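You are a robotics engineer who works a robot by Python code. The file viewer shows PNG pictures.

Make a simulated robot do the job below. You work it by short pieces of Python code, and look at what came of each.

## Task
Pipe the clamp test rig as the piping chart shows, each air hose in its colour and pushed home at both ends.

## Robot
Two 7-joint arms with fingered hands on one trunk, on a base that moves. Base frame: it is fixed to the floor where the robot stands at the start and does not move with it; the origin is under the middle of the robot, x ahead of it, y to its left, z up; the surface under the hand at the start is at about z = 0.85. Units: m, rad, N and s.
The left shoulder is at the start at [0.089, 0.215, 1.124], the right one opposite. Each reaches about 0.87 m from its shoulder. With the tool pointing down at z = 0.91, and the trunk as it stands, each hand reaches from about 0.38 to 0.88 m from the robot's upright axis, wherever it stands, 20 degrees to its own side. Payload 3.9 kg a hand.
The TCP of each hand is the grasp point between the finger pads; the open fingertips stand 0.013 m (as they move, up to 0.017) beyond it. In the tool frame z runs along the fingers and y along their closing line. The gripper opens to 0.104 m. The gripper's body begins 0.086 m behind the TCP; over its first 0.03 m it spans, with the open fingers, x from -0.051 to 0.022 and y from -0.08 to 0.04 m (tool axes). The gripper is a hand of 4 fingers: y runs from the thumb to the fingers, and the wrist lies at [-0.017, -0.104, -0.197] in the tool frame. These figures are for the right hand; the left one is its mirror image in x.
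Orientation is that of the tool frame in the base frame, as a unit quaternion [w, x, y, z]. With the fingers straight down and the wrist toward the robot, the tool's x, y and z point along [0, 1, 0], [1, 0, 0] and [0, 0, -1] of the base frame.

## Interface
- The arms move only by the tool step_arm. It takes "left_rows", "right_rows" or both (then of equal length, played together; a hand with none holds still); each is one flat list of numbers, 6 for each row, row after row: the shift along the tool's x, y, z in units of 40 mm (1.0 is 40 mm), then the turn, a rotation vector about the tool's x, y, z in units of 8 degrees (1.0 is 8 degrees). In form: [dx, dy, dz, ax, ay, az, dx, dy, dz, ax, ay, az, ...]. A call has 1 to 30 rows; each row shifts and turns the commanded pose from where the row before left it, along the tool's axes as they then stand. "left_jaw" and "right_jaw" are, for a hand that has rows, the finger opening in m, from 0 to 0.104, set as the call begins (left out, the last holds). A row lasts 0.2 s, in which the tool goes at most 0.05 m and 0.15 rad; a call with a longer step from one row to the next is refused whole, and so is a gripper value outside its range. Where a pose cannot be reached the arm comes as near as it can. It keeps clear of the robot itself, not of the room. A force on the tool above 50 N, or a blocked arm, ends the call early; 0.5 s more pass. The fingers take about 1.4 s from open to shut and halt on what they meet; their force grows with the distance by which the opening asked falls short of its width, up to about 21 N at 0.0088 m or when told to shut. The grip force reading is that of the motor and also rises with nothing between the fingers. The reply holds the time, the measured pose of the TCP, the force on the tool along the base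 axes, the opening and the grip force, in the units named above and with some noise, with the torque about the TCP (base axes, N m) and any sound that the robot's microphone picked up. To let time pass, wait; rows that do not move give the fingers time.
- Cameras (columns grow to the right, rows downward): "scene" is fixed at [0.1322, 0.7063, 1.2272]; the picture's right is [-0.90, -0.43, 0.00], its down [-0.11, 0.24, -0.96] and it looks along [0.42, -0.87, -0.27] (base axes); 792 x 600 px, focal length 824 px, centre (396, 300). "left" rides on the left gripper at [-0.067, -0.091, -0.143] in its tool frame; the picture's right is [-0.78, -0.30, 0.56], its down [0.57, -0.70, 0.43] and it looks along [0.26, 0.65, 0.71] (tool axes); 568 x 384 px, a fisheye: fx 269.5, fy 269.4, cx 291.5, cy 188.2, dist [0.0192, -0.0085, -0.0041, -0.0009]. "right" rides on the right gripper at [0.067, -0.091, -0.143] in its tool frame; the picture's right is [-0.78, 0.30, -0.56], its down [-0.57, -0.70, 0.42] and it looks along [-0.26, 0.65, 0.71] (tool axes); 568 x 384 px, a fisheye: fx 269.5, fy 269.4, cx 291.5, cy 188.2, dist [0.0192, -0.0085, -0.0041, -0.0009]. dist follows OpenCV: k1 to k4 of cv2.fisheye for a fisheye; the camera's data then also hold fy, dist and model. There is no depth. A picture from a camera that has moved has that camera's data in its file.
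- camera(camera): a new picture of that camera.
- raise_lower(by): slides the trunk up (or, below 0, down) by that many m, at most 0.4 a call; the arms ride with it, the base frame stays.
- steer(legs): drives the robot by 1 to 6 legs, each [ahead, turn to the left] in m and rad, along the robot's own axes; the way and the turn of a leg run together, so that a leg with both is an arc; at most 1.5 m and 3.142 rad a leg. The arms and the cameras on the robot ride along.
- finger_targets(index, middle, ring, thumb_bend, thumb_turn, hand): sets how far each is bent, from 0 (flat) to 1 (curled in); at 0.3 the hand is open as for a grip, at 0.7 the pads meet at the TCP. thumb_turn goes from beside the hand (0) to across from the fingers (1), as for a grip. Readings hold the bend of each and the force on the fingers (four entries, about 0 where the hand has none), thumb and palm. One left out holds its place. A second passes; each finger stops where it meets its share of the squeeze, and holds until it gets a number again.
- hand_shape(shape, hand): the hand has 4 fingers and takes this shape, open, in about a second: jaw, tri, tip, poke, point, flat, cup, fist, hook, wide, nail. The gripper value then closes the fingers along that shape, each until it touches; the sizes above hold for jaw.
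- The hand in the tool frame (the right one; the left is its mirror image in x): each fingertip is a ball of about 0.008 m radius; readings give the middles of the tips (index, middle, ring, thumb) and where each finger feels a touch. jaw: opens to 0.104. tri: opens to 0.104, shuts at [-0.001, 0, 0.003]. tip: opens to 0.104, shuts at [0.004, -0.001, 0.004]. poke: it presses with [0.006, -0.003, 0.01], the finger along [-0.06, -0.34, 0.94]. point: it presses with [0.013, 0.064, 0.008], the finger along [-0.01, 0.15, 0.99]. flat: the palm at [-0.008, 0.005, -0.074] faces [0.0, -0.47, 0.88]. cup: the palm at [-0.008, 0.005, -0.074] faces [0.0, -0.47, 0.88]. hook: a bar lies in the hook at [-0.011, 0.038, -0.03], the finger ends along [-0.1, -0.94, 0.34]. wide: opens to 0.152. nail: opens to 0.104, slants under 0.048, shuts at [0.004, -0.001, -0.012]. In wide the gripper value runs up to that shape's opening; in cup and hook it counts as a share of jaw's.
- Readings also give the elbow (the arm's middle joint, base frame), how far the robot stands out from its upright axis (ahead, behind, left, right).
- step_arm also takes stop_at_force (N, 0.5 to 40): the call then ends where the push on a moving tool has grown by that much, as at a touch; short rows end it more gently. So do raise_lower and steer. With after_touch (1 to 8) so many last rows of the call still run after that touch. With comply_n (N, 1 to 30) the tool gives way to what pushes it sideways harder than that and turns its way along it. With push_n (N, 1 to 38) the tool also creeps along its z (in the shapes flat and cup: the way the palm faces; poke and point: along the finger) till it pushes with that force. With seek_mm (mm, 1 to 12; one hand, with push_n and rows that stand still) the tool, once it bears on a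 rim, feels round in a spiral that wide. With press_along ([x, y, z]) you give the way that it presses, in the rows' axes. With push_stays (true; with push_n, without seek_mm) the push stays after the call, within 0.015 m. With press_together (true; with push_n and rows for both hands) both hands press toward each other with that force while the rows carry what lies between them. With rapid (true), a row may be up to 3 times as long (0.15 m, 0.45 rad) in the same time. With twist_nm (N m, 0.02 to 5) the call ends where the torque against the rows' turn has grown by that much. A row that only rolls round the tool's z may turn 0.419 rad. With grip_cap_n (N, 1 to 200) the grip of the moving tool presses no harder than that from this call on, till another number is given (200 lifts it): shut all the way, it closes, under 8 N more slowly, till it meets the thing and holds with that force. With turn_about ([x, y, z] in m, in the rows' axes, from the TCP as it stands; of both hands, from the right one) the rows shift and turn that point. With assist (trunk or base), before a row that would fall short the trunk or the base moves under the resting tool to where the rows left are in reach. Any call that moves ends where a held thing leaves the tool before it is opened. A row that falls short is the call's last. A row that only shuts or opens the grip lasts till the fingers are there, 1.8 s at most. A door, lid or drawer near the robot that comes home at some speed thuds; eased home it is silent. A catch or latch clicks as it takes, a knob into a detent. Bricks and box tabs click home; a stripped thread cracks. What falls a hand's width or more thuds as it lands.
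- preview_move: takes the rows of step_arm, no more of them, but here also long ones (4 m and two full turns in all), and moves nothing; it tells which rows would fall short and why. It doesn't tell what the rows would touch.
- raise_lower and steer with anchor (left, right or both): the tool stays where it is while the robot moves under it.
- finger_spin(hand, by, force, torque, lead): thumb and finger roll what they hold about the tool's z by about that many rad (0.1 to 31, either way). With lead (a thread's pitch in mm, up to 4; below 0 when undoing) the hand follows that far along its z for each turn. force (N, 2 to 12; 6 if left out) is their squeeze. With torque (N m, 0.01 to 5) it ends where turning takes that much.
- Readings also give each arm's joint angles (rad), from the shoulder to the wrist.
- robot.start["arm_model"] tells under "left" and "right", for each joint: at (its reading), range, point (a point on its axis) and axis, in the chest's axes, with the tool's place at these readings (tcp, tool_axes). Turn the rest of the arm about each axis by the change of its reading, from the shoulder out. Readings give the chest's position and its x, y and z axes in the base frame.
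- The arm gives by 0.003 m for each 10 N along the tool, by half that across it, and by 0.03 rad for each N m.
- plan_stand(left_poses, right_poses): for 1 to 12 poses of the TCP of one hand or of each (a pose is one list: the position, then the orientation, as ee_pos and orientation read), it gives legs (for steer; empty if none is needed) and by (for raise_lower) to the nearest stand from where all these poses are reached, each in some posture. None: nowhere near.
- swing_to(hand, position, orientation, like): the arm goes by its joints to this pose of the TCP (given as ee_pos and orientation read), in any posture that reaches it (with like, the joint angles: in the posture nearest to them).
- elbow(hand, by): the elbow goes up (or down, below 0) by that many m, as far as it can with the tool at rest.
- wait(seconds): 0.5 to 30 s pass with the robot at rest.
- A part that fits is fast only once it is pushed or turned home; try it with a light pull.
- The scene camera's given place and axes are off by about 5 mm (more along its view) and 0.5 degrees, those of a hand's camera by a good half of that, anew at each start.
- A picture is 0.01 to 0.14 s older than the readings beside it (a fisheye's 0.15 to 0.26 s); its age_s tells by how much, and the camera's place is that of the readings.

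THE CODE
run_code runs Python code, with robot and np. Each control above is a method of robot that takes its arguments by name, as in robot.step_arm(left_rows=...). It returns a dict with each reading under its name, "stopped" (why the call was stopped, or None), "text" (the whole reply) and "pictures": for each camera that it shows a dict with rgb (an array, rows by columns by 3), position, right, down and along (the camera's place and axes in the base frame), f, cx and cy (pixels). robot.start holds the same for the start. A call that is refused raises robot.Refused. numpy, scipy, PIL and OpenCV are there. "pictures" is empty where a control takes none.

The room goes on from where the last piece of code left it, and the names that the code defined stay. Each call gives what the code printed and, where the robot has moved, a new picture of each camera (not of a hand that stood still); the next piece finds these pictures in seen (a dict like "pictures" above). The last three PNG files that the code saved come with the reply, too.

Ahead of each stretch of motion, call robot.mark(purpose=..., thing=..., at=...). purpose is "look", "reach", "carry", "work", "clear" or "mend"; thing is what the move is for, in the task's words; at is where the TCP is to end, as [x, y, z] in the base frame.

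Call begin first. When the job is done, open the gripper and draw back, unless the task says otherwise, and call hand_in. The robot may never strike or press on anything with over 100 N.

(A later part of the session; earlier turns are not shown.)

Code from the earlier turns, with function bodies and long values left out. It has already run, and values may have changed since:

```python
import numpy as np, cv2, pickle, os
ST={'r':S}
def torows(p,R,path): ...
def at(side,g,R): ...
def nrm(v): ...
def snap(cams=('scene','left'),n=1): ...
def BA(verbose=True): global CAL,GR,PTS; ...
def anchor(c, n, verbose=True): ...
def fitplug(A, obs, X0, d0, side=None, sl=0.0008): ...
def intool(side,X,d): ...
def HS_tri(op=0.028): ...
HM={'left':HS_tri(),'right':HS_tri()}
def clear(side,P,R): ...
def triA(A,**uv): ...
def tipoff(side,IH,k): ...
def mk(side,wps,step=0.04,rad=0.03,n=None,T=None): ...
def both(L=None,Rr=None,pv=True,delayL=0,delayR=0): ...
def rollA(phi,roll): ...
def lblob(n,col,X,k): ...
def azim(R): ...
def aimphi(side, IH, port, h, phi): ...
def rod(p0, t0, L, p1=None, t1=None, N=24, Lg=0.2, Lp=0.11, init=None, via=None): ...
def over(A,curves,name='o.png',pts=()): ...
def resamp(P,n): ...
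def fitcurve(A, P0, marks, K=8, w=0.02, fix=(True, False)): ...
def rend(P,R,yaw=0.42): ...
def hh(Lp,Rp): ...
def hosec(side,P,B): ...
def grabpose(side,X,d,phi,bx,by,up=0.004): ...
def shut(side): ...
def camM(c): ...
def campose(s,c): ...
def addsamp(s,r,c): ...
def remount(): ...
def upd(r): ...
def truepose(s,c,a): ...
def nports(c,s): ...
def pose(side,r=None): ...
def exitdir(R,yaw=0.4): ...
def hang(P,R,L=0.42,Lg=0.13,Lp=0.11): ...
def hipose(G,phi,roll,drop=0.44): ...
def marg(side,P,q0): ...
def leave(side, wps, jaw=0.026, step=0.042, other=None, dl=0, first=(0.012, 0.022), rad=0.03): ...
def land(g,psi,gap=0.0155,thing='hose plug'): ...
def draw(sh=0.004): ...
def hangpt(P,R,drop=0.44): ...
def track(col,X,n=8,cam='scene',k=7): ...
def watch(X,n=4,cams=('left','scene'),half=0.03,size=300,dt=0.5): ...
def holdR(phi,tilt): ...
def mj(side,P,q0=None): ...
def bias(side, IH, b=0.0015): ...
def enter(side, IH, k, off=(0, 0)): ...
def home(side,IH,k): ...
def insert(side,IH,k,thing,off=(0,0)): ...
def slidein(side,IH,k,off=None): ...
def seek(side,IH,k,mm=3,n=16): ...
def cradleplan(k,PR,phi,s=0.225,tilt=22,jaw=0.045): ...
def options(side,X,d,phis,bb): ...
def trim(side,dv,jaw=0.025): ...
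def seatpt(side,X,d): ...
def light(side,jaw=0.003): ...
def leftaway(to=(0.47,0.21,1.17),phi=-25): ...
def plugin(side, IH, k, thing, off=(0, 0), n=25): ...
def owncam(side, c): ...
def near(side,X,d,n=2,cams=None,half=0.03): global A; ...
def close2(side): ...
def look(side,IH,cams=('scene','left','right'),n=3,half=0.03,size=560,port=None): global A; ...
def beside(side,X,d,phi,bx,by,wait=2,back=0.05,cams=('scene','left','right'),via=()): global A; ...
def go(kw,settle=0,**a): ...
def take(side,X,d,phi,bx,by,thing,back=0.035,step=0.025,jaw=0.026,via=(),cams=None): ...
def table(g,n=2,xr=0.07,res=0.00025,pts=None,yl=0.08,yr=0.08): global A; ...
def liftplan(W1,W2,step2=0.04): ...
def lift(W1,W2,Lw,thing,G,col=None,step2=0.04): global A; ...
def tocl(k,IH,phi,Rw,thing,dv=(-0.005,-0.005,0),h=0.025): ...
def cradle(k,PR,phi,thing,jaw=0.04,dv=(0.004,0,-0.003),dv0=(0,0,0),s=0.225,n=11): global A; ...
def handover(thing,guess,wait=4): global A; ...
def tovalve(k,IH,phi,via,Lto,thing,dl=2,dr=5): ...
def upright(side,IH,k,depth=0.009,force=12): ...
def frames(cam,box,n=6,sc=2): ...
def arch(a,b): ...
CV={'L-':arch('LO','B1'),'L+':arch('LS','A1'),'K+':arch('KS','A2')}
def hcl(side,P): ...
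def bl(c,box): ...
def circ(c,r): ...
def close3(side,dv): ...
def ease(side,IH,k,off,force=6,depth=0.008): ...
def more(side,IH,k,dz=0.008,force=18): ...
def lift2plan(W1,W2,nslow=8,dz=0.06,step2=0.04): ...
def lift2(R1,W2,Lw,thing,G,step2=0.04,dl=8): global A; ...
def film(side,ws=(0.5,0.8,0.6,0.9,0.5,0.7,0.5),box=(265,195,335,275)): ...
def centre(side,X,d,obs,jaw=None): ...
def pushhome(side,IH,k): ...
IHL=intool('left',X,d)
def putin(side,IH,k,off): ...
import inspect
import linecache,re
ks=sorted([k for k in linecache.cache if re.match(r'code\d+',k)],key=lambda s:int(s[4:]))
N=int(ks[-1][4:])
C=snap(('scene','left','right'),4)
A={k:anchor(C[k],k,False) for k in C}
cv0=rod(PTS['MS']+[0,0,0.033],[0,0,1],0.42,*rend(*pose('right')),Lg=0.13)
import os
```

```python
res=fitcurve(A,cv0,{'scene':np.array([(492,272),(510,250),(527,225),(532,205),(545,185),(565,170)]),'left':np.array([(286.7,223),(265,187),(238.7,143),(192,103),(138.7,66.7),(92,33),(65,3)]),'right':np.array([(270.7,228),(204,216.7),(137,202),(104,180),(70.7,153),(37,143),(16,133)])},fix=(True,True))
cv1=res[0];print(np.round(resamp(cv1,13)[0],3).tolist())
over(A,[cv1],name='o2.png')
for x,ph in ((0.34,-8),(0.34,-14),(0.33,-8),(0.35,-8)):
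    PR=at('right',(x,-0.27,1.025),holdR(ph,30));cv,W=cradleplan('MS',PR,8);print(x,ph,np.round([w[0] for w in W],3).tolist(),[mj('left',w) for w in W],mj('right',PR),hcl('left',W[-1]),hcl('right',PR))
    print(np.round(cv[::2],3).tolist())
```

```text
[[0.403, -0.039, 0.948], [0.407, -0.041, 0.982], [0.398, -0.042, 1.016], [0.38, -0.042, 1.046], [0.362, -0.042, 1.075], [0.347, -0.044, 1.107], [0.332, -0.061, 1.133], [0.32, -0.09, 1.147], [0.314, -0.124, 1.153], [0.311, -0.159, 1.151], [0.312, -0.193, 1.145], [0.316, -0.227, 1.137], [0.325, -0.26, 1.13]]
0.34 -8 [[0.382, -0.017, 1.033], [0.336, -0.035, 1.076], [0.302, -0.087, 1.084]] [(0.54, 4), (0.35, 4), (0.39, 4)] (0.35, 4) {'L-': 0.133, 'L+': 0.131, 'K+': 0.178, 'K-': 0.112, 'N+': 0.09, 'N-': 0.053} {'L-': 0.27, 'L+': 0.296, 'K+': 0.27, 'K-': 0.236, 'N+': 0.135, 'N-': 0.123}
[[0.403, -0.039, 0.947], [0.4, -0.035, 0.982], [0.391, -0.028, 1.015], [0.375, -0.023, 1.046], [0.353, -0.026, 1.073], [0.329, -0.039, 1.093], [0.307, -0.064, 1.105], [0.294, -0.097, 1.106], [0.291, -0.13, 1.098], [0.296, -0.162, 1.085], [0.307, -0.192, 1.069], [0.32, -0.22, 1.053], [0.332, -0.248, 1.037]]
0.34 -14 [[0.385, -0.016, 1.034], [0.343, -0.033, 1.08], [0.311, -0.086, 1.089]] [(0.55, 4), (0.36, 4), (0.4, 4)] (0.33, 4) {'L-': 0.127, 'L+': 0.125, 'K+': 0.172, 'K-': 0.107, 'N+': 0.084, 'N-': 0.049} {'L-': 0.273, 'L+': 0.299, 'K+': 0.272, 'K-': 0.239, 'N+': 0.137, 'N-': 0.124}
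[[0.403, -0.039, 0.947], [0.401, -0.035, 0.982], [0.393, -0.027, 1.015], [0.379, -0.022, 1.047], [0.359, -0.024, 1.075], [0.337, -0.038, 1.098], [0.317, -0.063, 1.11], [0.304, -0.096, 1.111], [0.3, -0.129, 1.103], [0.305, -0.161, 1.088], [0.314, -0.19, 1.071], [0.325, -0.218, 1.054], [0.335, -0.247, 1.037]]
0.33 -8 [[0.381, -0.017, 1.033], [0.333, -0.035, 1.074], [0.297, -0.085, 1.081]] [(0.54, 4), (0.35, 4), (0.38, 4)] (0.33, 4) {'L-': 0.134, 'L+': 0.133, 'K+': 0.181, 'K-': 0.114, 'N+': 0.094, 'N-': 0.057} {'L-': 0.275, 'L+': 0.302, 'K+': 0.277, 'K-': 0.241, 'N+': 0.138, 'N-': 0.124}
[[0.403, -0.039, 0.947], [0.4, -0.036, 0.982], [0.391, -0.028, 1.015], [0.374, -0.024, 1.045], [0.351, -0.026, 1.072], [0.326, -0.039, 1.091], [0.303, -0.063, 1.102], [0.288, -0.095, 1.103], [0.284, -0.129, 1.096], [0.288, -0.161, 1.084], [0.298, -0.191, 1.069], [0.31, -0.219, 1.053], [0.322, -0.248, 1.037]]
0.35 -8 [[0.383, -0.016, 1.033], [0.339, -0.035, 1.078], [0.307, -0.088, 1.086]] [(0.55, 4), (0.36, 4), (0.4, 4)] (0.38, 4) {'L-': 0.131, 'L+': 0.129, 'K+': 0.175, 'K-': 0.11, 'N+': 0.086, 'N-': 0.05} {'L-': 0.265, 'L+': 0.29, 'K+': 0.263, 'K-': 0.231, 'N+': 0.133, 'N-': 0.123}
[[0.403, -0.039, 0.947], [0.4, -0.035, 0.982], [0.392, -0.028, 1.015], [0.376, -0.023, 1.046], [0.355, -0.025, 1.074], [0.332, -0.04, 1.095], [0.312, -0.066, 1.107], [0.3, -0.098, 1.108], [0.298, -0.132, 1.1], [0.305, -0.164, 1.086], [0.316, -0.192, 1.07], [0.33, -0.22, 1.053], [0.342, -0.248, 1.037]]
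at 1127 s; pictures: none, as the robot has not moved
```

View /workdir/runs/start0/o2.png

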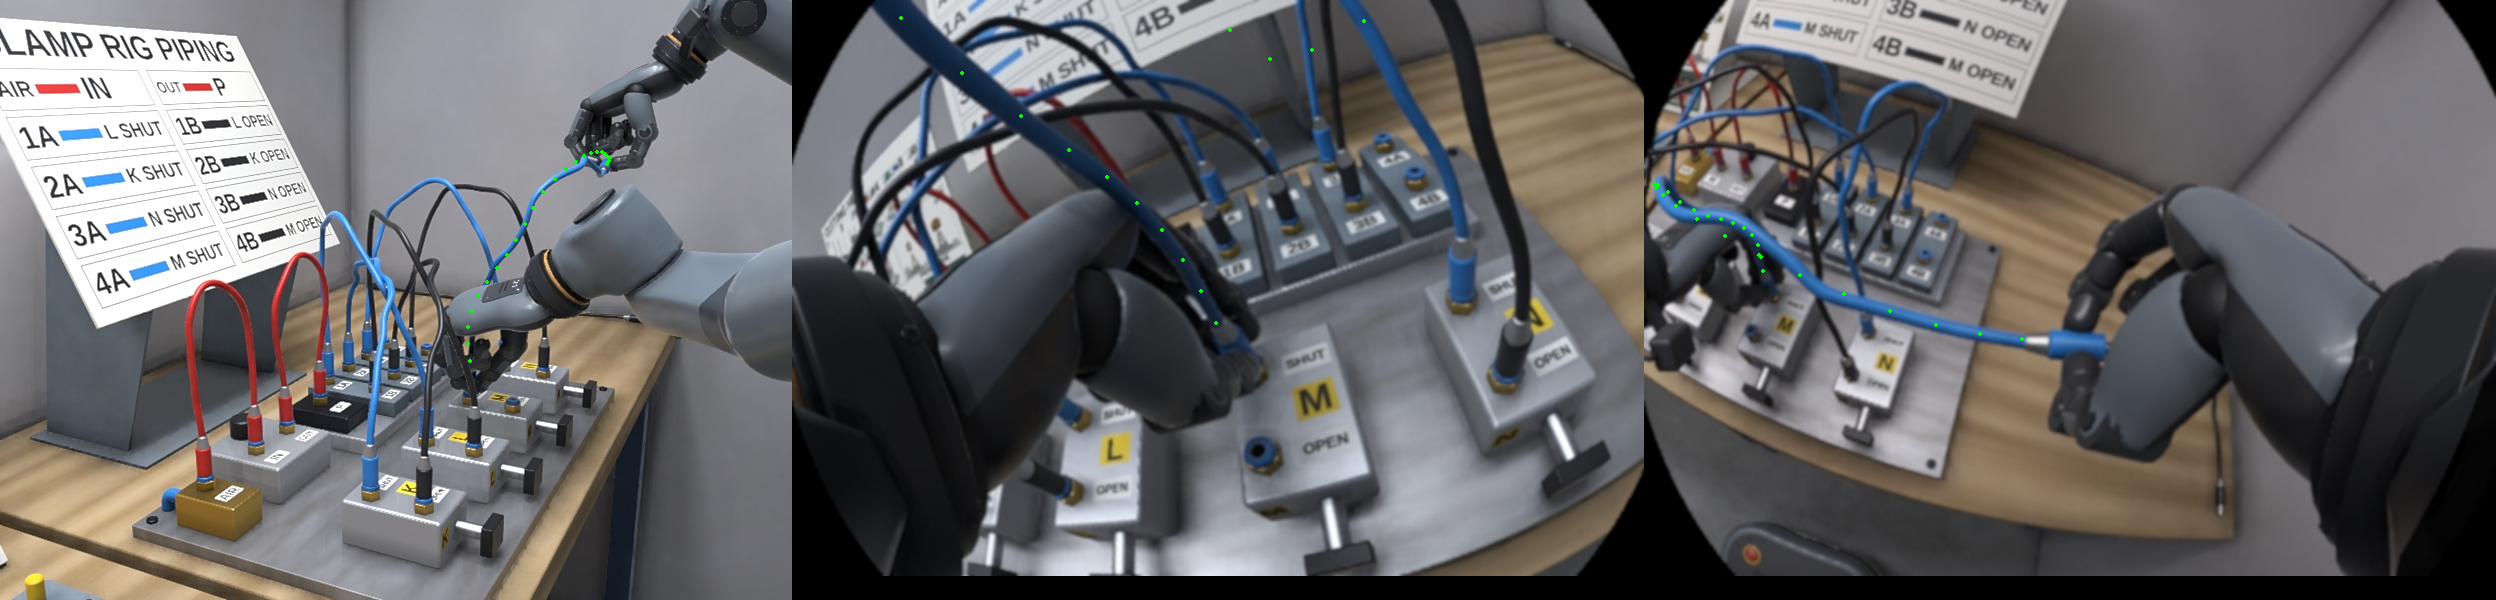

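```python
PR=at('right',(0.345,-0.27,1.025),holdR(-14,30))
cradle('MS',PR,8,'fourth blue hose, middle',jaw=0.040,dv0=(0.006,-0.006,0),dv=(0.02,-0.003,-0.002))
print(ST['r']['left_finger forces'],ST['r']['right_finger forces'],ST['r']['right_force'])
```

```text
[[ 0.391 -0.021  1.034]
 [ 0.358 -0.038  1.08 ]
 [ 0.334 -0.09   1.089]]
rows 13 hand-hand (0.13, 11, 21, 22)
  left {'blocks': (0.011, 0, 12), 'ports': (-0.001, 0, 12)} q [ 0.41  0.33 -1.08  2.05 -0.07 -1.47  1.55] elbow [0.08 0.28 1.15]
  right {} q [-0.34  0.32 -0.    2.16  0.54 -1.03  0.47] elbow [-0.13 -0.31  1.13]
(0.46, 4) (0.34, 4)
left t 1130.2  [ 0.339  -0.0884  1.089 ] F [0.1, 1.2, -0.6] ff [0.0, 0.1, 0.0, 0.1, 0.0] 
right t 1130.2  [ 0.3476 -0.2653  1.0115] F [0.2, -1.3, -0.7] ff [6.7, 0.0, 0.1, 0.0, 6.5] 
scene box 494 145 scale 5.085
left box 194 134 scale 3.158
[0.0, 0.1, 0.0, 0.1, 0.0, 0.0] [6.7, 0.0, 0.1, 0.0, 6.5, 0.0] [0.2, -1.3, -0.7]
at 1130 s; pictures: scene, right, left, a.png
```

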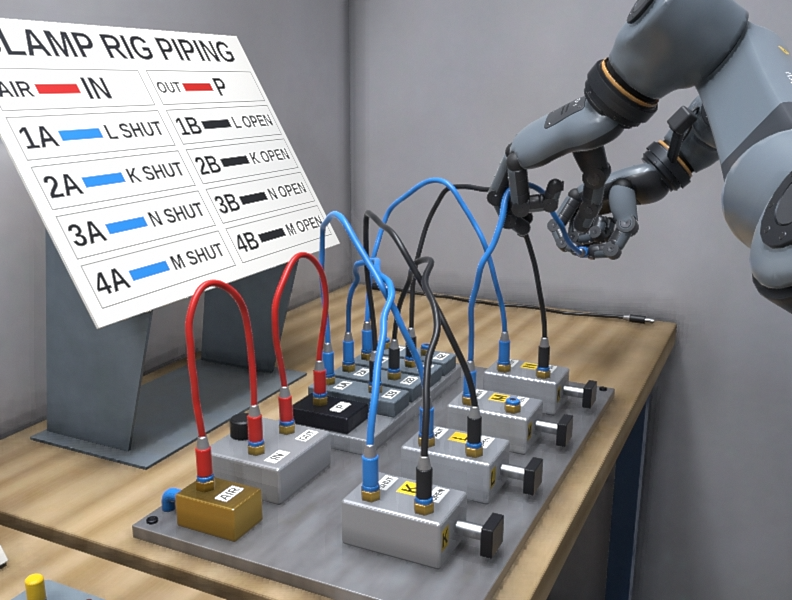

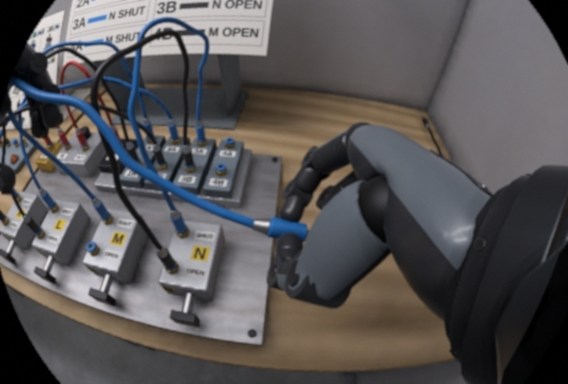

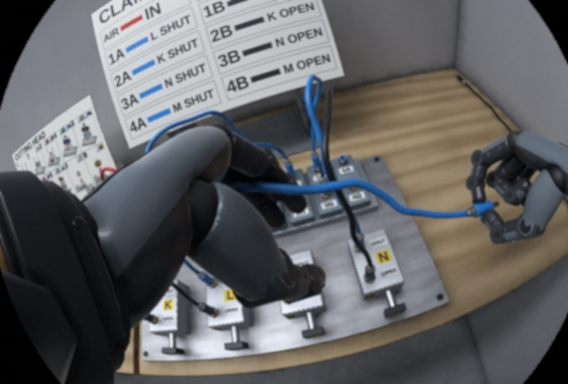

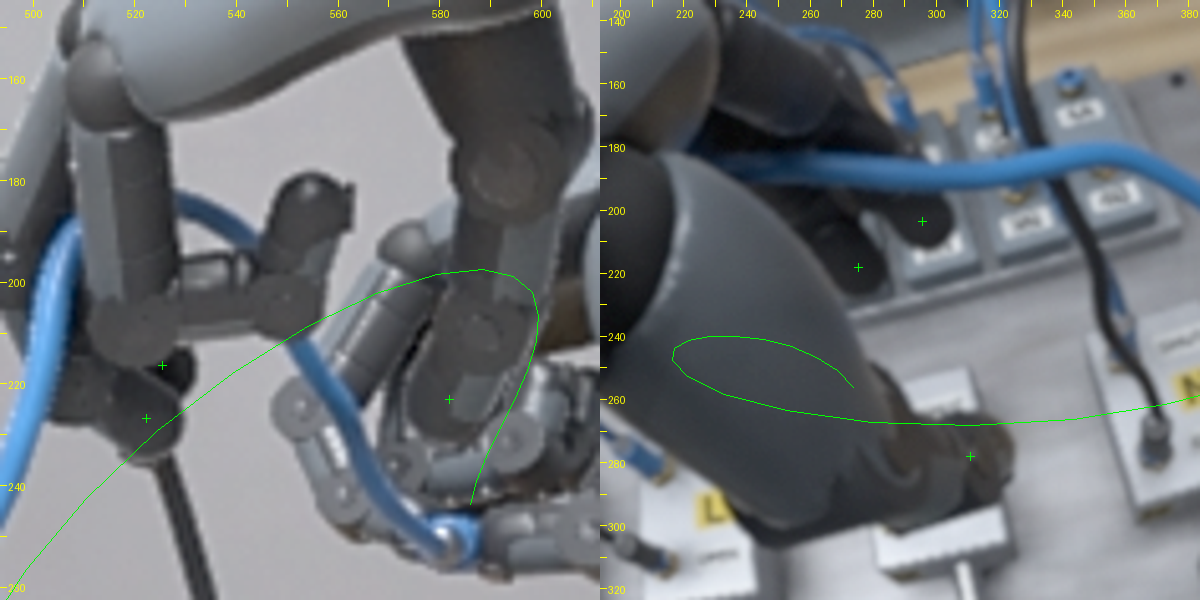

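```python
handover('fourth blue hose, second plug',(0.32,-0.205,0.955),2)
```

```text
1132.7 [0.0, 0.1, 0.0, 0.0, 0.0, 0.0] 0.0
1136.0 None
scene box 538 271 scale 5.882
left box 375 225 scale 5.882
right box 134 222 scale 4.348
at 1139 s; pictures: scene, right, left, a.png
```

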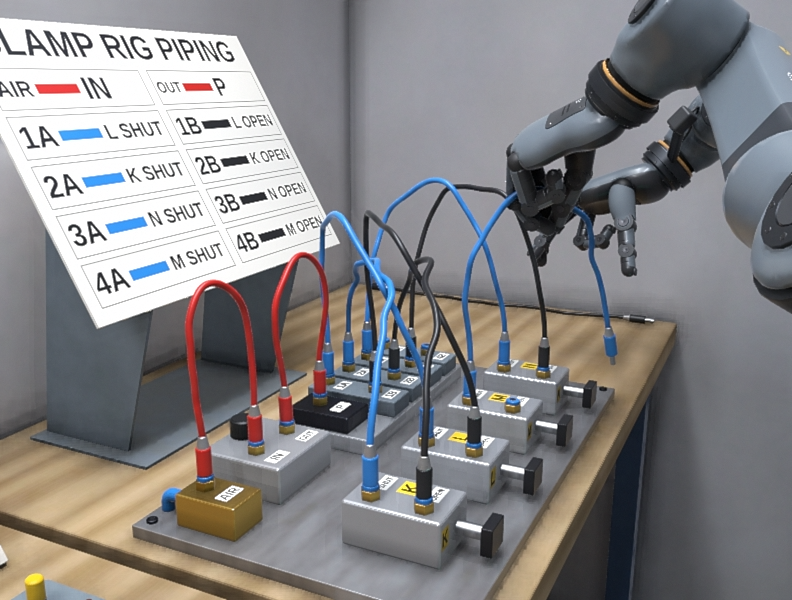

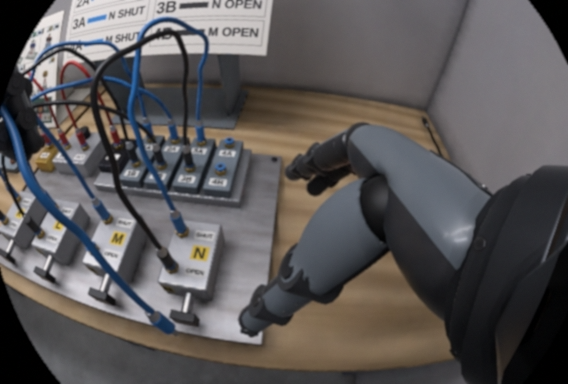

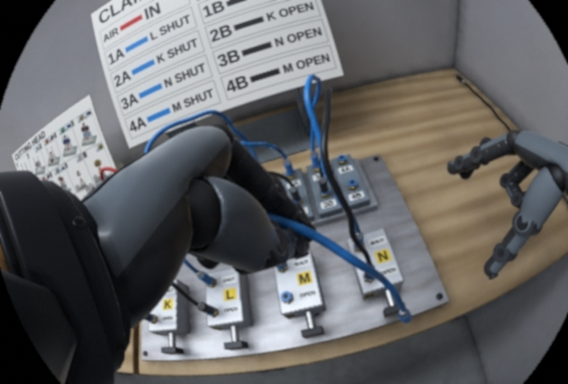

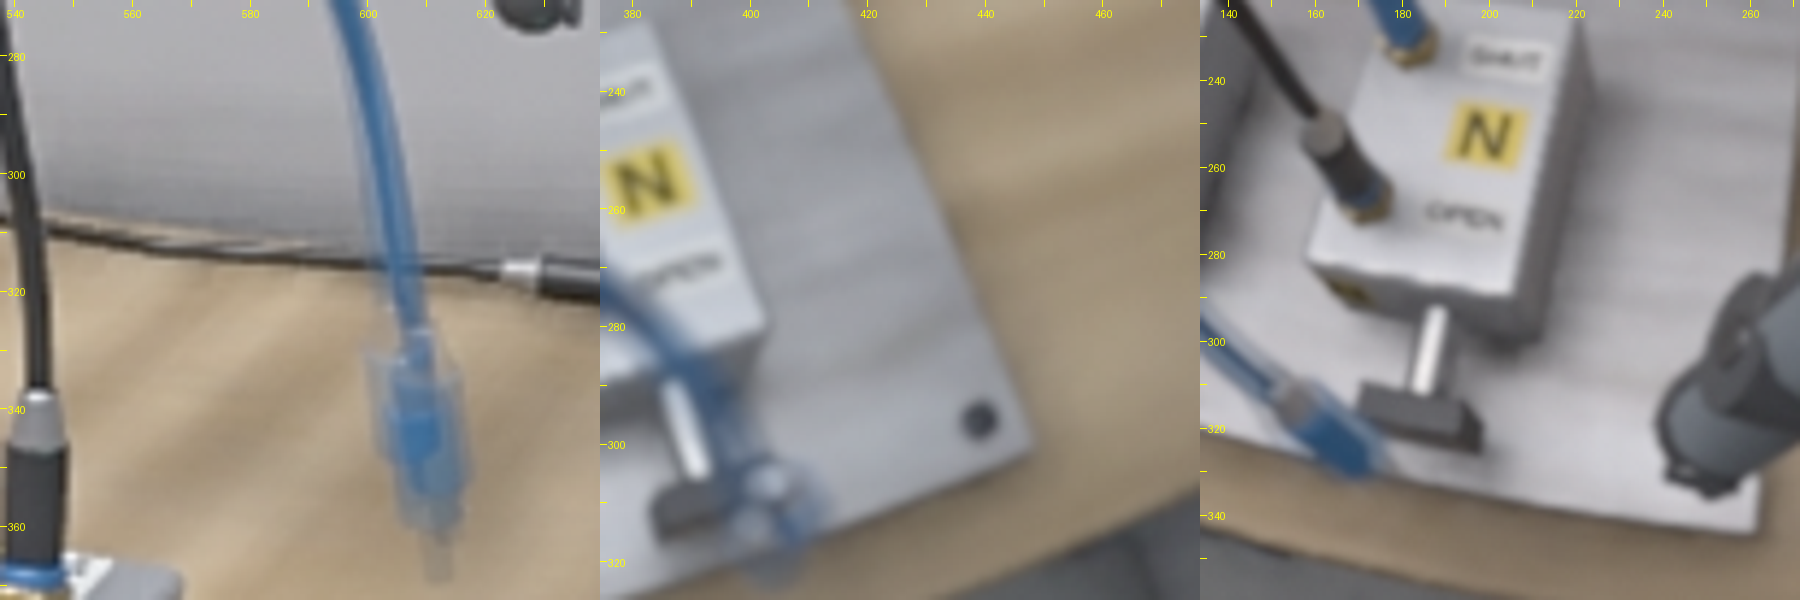

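```python
X=triA(A,scene=(609,347),left=(403,312),right=(163,323));d=nrm([-0.08,-0.2,-0.97])
SKIP=set();HM['right']=HS_tri(0.03)
for ph in (0,-10,8):
    P,Rg,ring=grabpose('right',X,d,ph,18,9);print(ph,P,mj('right',(P,Rg)),{k:v for k,v in clear('right',P,Rg).items() if v[0]<0.03},hcl('right',(P,Rg)))
    Pb=(P+0.055*nrm(ring*[1,1,0])+[0,0,0.006],Rg);print('  ',mj('right',Pb))
```

```text
tri [ 0.2904 -0.17    0.9397] [array([-0.5,  0. ]), array([0.9, 1.9]), array([ 0.2, -2.2])]
0 [ 0.288  -0.1687  0.9471] (0.37, 4) {'ports': (0.021, 1)} {'L-': 0.21, 'L+': 0.23, 'K+': 0.234, 'K-': 0.181, 'N+': 0.065, 'N-': 0.023}
   (0.33, 4)
-10 [ 0.288  -0.1682  0.9469] (0.42, 4) {'ports': (0.022, 1)} {'L-': 0.214, 'L+': 0.236, 'K+': 0.237, 'K-': 0.184, 'N+': 0.067, 'N-': 0.026}
   (0.34, 4)
8 [ 0.288  -0.1691  0.9471] (0.36, 4) {'ports': (0.02, 1)} {'L-': 0.207, 'L+': 0.226, 'K+': 0.232, 'K-': 0.179, 'N+': 0.063, 'N-': 0.02}
   (0.34, 4)
at 1139 s; pictures: none, as the robot has not moved
```

```python
beside('right',X,d,-4,18,9,wait=12,back=0.055)
```

```text
rows 9 hand-hand (0.117, 6, 14, 21)
  right {} q [-0.53  0.24 -0.31  2.17 -0.06 -0.88  0.38] elbow [-0.18 -0.28  1.15]
right t 1142.0  [ 0.2855 -0.2232  0.9525] F [0.3, -0.9, 0.2] ff [0.0, 0.0, 0.1, 0.0, 0.0] 
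scene {'tip': (609.7, 366.9), 'front': (609.1, 356.6), 'rear': (607.9, 337.3), 'top': (607.5, 329.2)}
left {'tip': (405.3, 317.8), 'front': (404.5, 315.9), 'rear': (403.0, 311.9), 'top': (402.3, 310.1)}
right {'tip': (209.6, 223.5), 'front': (211.3, 213.2), 'rear': (215.3, 191.3), 'top': (217.2, 180.9)}
scene box 578 317 scale 10.0
left box 374 284 scale 10.345
right box 164 153 scale 6.122
at 1154 s; pictures: scene, right, a.png
```

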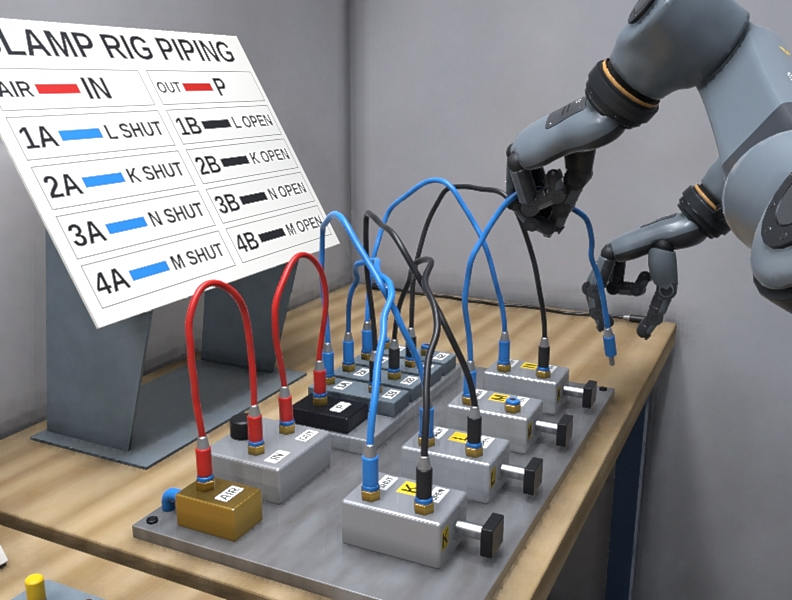

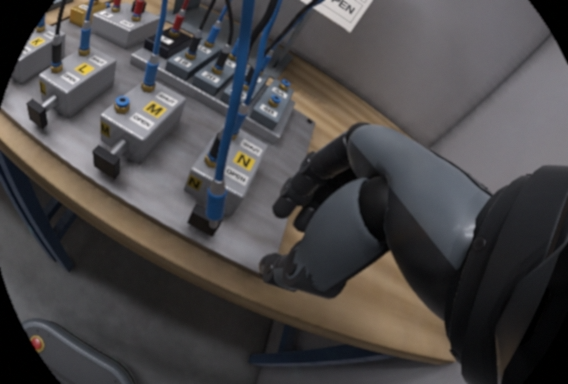

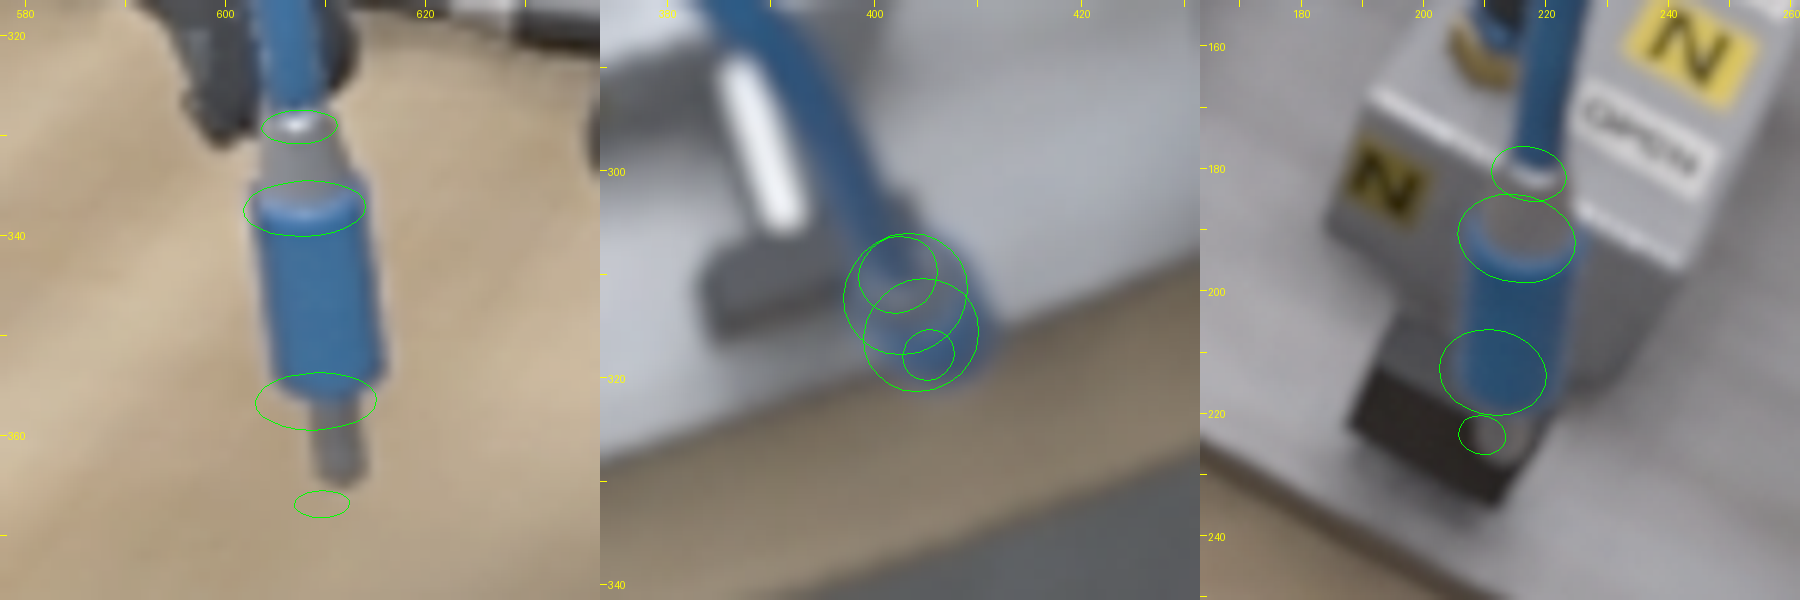

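```python
X,d=fitplug(A,[('scene','tip',(611.6,364),.6),('scene','front',(610.3,353.8),.5),('scene','rear',(608.3,336.3),.5),('scene','top',(607.2,328.5),.6),('right','rear',(216.5,191.5),.7),('right','front',(214.3,213.5),.8),('right','tip',(213,225),.8),('right','top',(218,180),.7),('left','rear',(404.5,311.5),1.0)],X,d)
take('right',X,d,-4,18,9,'fourth blue hose, second plug',back=0.02)
```

```text
res [-0.5  0.6 -0.   1.3  0.2 -0.8  0.6 -0.8  0.2 -0.9  0.1  1.   0.6  0.3 -0.2 -0.3 -0.6  0.1  0.   0.1]
centre [ 0.2899 -0.1715  0.9414] dir [-0.101 -0.268 -0.958] tip [ 0.2874 -0.1782  0.9175]
rows 5 hand-hand (0.068, 4, 12, 3)
  right {} q [-0.5   0.11 -0.45  2.1  -0.33 -0.94  0.45] elbow [-0.17 -0.24  1.14]
right t 1155.9  [ 0.2875 -0.1694  0.9473] F [0.4, -0.2, -0.2] ff [0.0, 0.0, 0.0, 0.0, 0.0] 
off [ 0.4  0.1 -0.5]
scene {'tip': (611.3, 364.3), 'front': (610.3, 354.5), 'rear': (608.4, 335.9), 'top': (607.6, 328.0)}
right {'tip': (273.1, 256.0), 'front': (277.9, 247.2), 'rear': (288.3, 228.5), 'top': (293.2, 219.6)}
scene box 583 319 scale 11.538
right box 240 196 scale 7.143
centre [-2.1  1.7  5.8] at tips [-1.5  2.   4. ] dir [-0.31 -0.16  0.94]
at 1156 s; pictures: scene, right, a.png
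```

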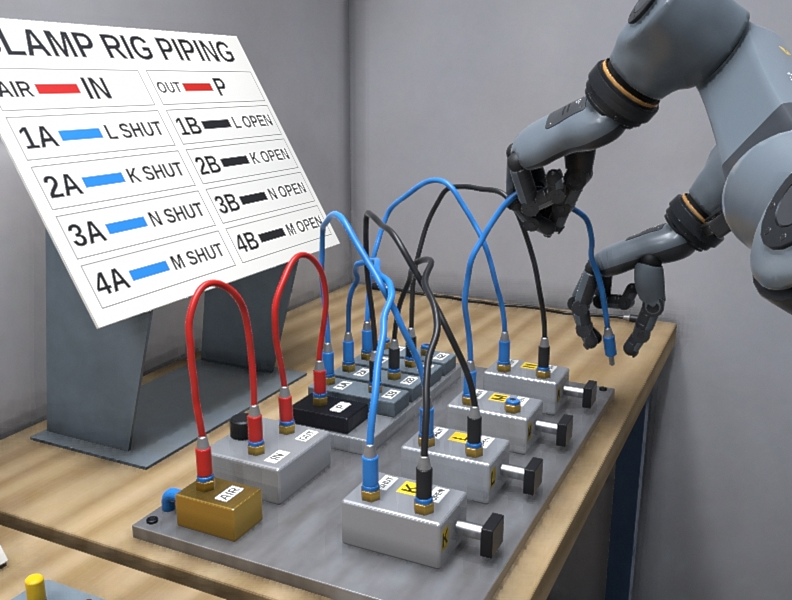

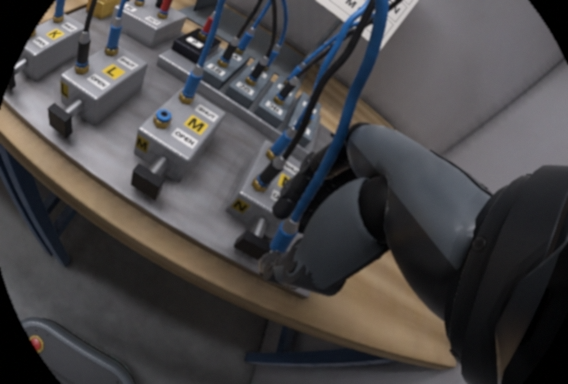

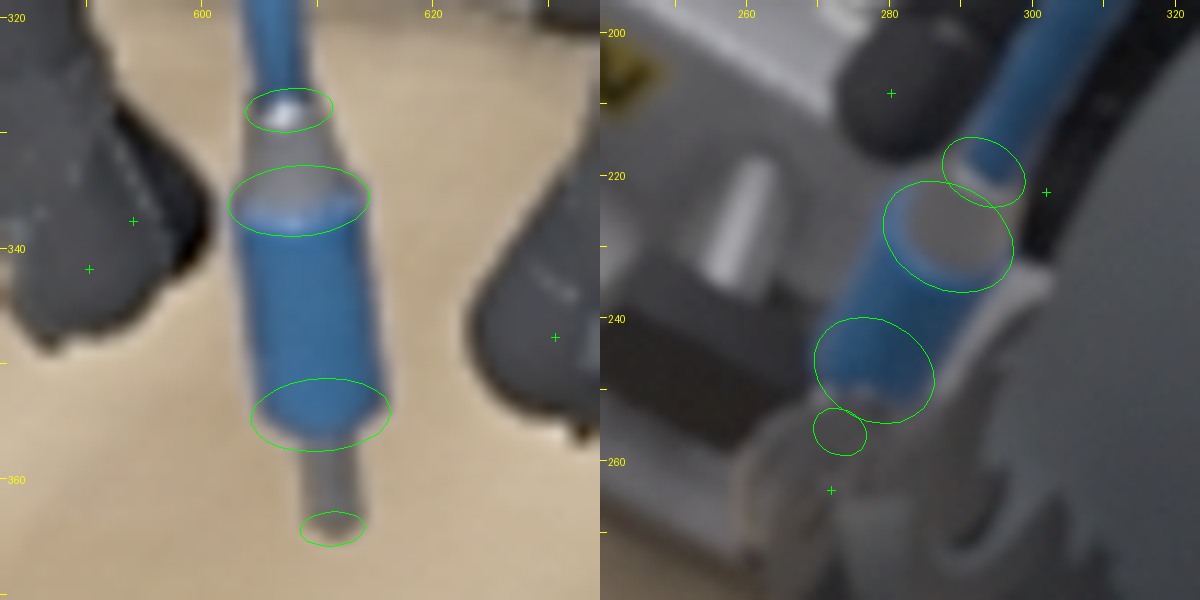

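```python
print(close3('right',(0,0,0)));near('right',X,d,n=3,cams=('scene','left','right'))
```

```text
light t 1158.0 0.0069 [3.4, 2.7, 0.0, 0.1, 5.6, 0.1] [[0.008, 0.0103, 0.0047], [-0.0114, 0.0097, 0.0039], [-0.0301, -0.0057, -0.0631], [0.0002, -0.0115, 0.0018]]
t 1158.7 grip [9.3, 11.0, 0.0, 0.0, 17.6, 0.0] [[0.0077, 0.0102, 0.0029], [-0.0111, 0.0085, 0.0038], [-0.0299, -0.0054, -0.064], [-0.0005, -0.009, 0.002]]
True
scene {'tip': (611.3, 364.3), 'front': (610.3, 354.5), 'rear': (608.4, 335.9), 'top': (607.6, 328.0)}
left {'tip': (408.3, 317.3), 'front': (406.9, 315.4), 'rear': (403.9, 311.5), 'top': (402.6, 309.7)}
right {'tip': (273.1, 255.8), 'front': (277.9, 247.1), 'rear': (288.3, 228.4), 'top': (293.2, 219.4)}
scene box 583 319 scale 11.538
left box 380 288 scale 12.0
right box 240 196 scale 7.143
centre [-2.   1.7  5.7] at tips [-1.4  2.   4. ] dir [-0.31 -0.16  0.94]
at 1162 s; pictures: scene, right, a.png
```

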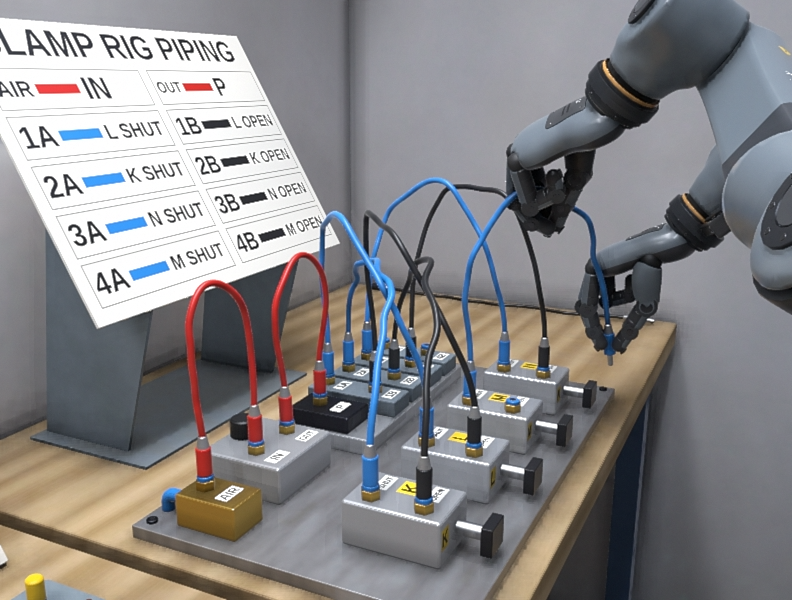

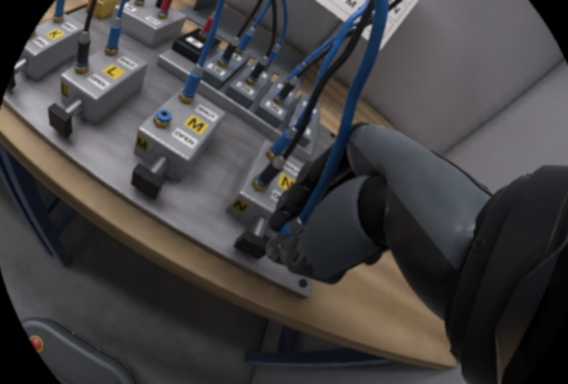

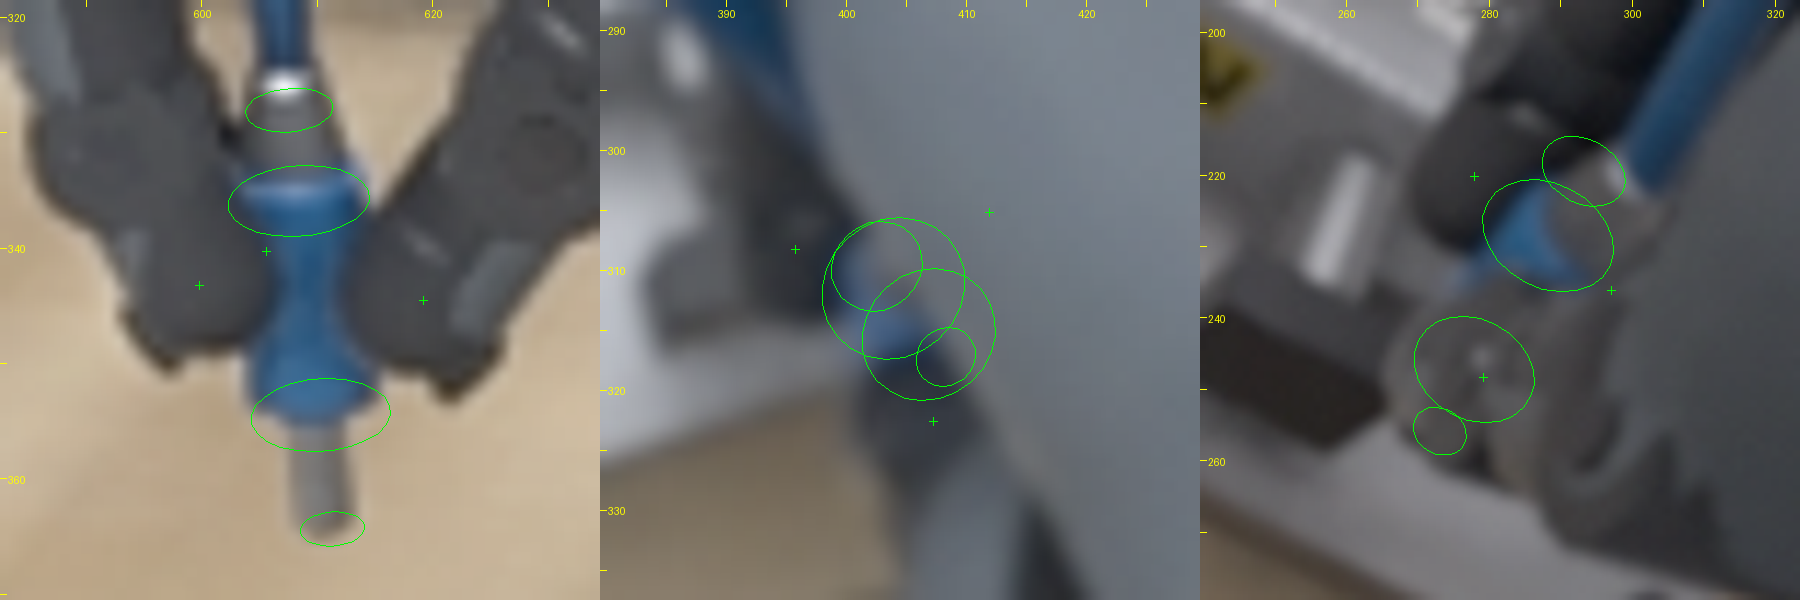

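```python
X,d=fitplug(A,[('scene','tip',(610.5,364),.6),('scene','front',(609.6,353),.6),('scene','rear',(608.3,334),.6),('scene','top',(607.2,325.7),.6),('right','rear',(294.5,227.5),.8),('right','top',(301,219.5),.8),('left','rear',(404.8,310.3),1.0)],X,d,side='right',sl=0.002)
IHR=intool('right',X,d);print(IHR)
for k in ('N-','N+'): print(k,np.round(resamp(CV[k],11)[0],3).tolist())
SKIP={'A4'}
IHt=(IHR[0],nrm([-0.22,IHR[1][1],0.96]))
for phi in (0,12,22):
    Pi=aimphi('right',IHt,PTS['A4'],-0.014,phi);print(phi,{k:v for k,v in clear('right',*Pi).items() if v[0]<0.03},mj('right',Pi),hcl('right',Pi))
top=PTS['MS']+[0,0,0.033]
for e in [(0.335,-0.225,1.04),(0.39,-0.245,1.07),(0.44,-0.245,1.07),(0.50,-0.22,1.05),(0.547,-0.184,0.992),(0.567,-0.172,0.943)]:
    cv=rod(top,[0,0,1],0.42,np.array(e),[0,0,-1],Lg=0.13)
    print(e,np.round(cv[12],3),round(cv[:,2].max(),3),{k:round(float(np.linalg.norm(resamp(cv,80)[0][:,None]-resamp(CV[k],80)[0][None],axis=2).min()),3) for k in ('N-','N+')})
```

```text
res [ 0.1 -0.   0.1  0.6 -0.6 -0.9  0.1 -1.  -1.2  0.5 -0.7  0.   1.5 -1.  -0.6  0.6 -0.  -0.1 -0.2]
in tool: centre [-3.2  2.8  4.2] dir [-0.185 -0.18   0.966]
centre [ 0.2909 -0.1728  0.943 ] dir [-0.117 -0.144 -0.983] tip [ 0.288  -0.1764  0.9184]
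(array([-0.0032,  0.0028,  0.0042]), array([-0.1848, -0.1802,  0.9661]))
N- [[0.357, -0.149, 0.947], [0.359, -0.14, 0.988], [0.363, -0.131, 1.029], [0.375, -0.127, 1.069], [0.402, -0.13, 1.101], [0.441, -0.139, 1.113], [0.479, -0.148, 1.1], [0.503, -0.15, 1.066], [0.512, -0.146, 1.025], [0.512, -0.138, 0.984], [0.509, -0.128, 0.943]]
N+ [[0.403, -0.149, 0.947], [0.403, -0.137, 0.988], [0.408, -0.126, 1.028], [0.423, -0.122, 1.067], [0.449, -0.125, 1.1], [0.486, -0.136, 1.114], [0.523, -0.143, 1.099], [0.549, -0.143, 1.066], [0.562, -0.139, 1.026], [0.565, -0.134, 0.985], [0.567, -0.127, 0.943]]
0 {'blocks': (0.014, 12), 'ports': (0.018, 13)} (0.61, 2) {'L-': 0.115, 'L+': 0.118, 'K+': 0.073, 'K-': 0.083, 'N+': -0.006, 'N-': 0.019}
12 {'blocks': (0.014, 12), 'ports': (0.019, 0)} (0.75, 2) {'L-': 0.131, 'L+': 0.114, 'K+': 0.069, 'K-': 0.09, 'N+': 0.023, 'N-': 0.029}
22 {'blocks': (0.014, 12), 'ports': (0.017, 1)} (0.85, 2) {'L-': 0.129, 'L+': 0.11, 'K+': 0.065, 'K-': 0.091, 'N+': 0.021, 'N-': 0.042}
(0.335, -0.225, 1.04) [ 0.383 -0.093  1.138] 1.15 {'N-': 0.055, 'N+': 0.075}
(0.39, -0.245, 1.07) [ 0.4   -0.094  1.141] 1.163 {'N-': 0.052, 'N+': 0.07}
(0.44, -0.245, 1.07) [ 0.413 -0.096  1.141] 1.162 {'N-': 0.047, 'N+': 0.062}
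(0.5, -0.22, 1.05) [ 0.431 -0.092  1.138] 1.153 {'N-': 0.042, 'N+': 0.044}
(0.547, -0.184, 0.992) [ 0.46  -0.097  1.122] 1.125 {'N-': 0.03, 'N+': 0.005}
(0.567, -0.172, 0.943) [ 0.487 -0.107  1.099] 1.099 {'N-': 0.029, 'N+': 0.008}
at 1162 s; pictures: none, as the robot has not moved
```

```python
IHR=IHt
via=[aimphi('right',IHR,(0.32,-0.225,0.91),0.075,-2),aimphi('right',IHR,(0.42,-0.25,0.91),0.11,8),aimphi('right',IHR,(0.505,-0.22,0.91),0.085,14)]
R_=mk('right',list(via)+[aimphi('right',IHR,PTS['A4']+[-0.02,-0.012,0],0.035,16),aimphi('right',IHR,PTS['A4'],0.004,16)],step=0.03,rad=0.03)
print(len(R_),[min(hcl('right',a).values()) for a in R_]);print([min((v[0],k) for k,v in clear('right',*a).items()) for a in R_[::2]])
L_=leftaway((0.34,0.0,1.22),-12);kw=both(L_,R_,delayL=2,delayR=4);assert ST['ok'] and len(R_)+4<=30
X,d=tovalve('A4',IHR,16,via,((0.34,0.0,1.22),-12),'fourth blue hose to 4A',dl=2,dr=4)
```

```text
16 [0.03, 0.04, 0.053, 0.068, 0.076, 0.085, 0.089, 0.081, 0.068, 0.057, 0.047, 0.042, 0.029, 0.022, 0.02, 0.021]
[(0.031, 'ports'), (0.061, 'ports'), (0.091, 'ports'), (0.112, 'ports'), (0.115, 'ports'), (0.1, 'ports'), (0.063, 'ports'), (0.022, 'ports')]
rows 20 hand-hand (0.063, 0, 12, 3)
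  left {} q [ 0.54  0.54 -0.69  2.38  0.49 -1.67  1.08] elbow [0.12 0.34 1.2 ]
  right {} q [ 0.45  0.42 -0.44  1.23  0.76 -0.65  0.04] elbow [ 0.11 -0.32  1.17]
rows 20 hand-hand (0.063, 0, 12, 3)
  left {} q [ 0.54  0.54 -0.69  2.38  0.49 -1.67  1.08] elbow [0.12 0.34 1.2 ]
  right {} q [ 0.45  0.42 -0.44  1.23  0.76 -0.65  0.04] elbow [ 0.11 -0.32  1.17]
  n 7 margin 0.13 row 6 joint 4 end q [ 0.54  0.54 -0.69  2.38  0.49 -1.67  1.08] elbow [0.12 0.34 1.2 ]
left t 1172.7  [ 0.3408 -0.0005  1.2203] F [0.5, 0.0, 0.2] ff [0.1, 0.0, 0.0, 0.0, 0.0] 
right t 1172.7  [ 0.5611 -0.174   0.9424] F [-0.5, -0.5, -0.7] ff [13.1, 16.2, 0.0, 0.0, 18.3] 
scene {'tip': (386.0, 335.1), 'front': (385.9, 325.2), 'rear': (385.9, 306.6), 'top': (385.9, 298.8)} port [383.7 337.6]
left {'tip': (355.9, 172.9), 'front': (355.0, 169.2), 'rear': (353.1, 162.1), 'top': (352.3, 159.1)} port [354.6 174. ]
right {'tip': (274.2, 255.9), 'front': (280.7, 247.4), 'rear': (294.5, 229.3), 'top': (301.0, 220.7)} port [270.9 253.8]
scene box 361 298 scale 11.667
left box 340 154 scale 20.0
right box 241 203 scale 6.829
tip off [-1.6 -3.1  2.6] [[0.0076, 0.0077, 0.0034], [-0.0113, 0.0099, 0.0041], [-0.0299, -0.0054, -0.064], [-0.0005, -0.009, 0.002]]
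at 1173 s; pictures: scene, right, left, a.png
```

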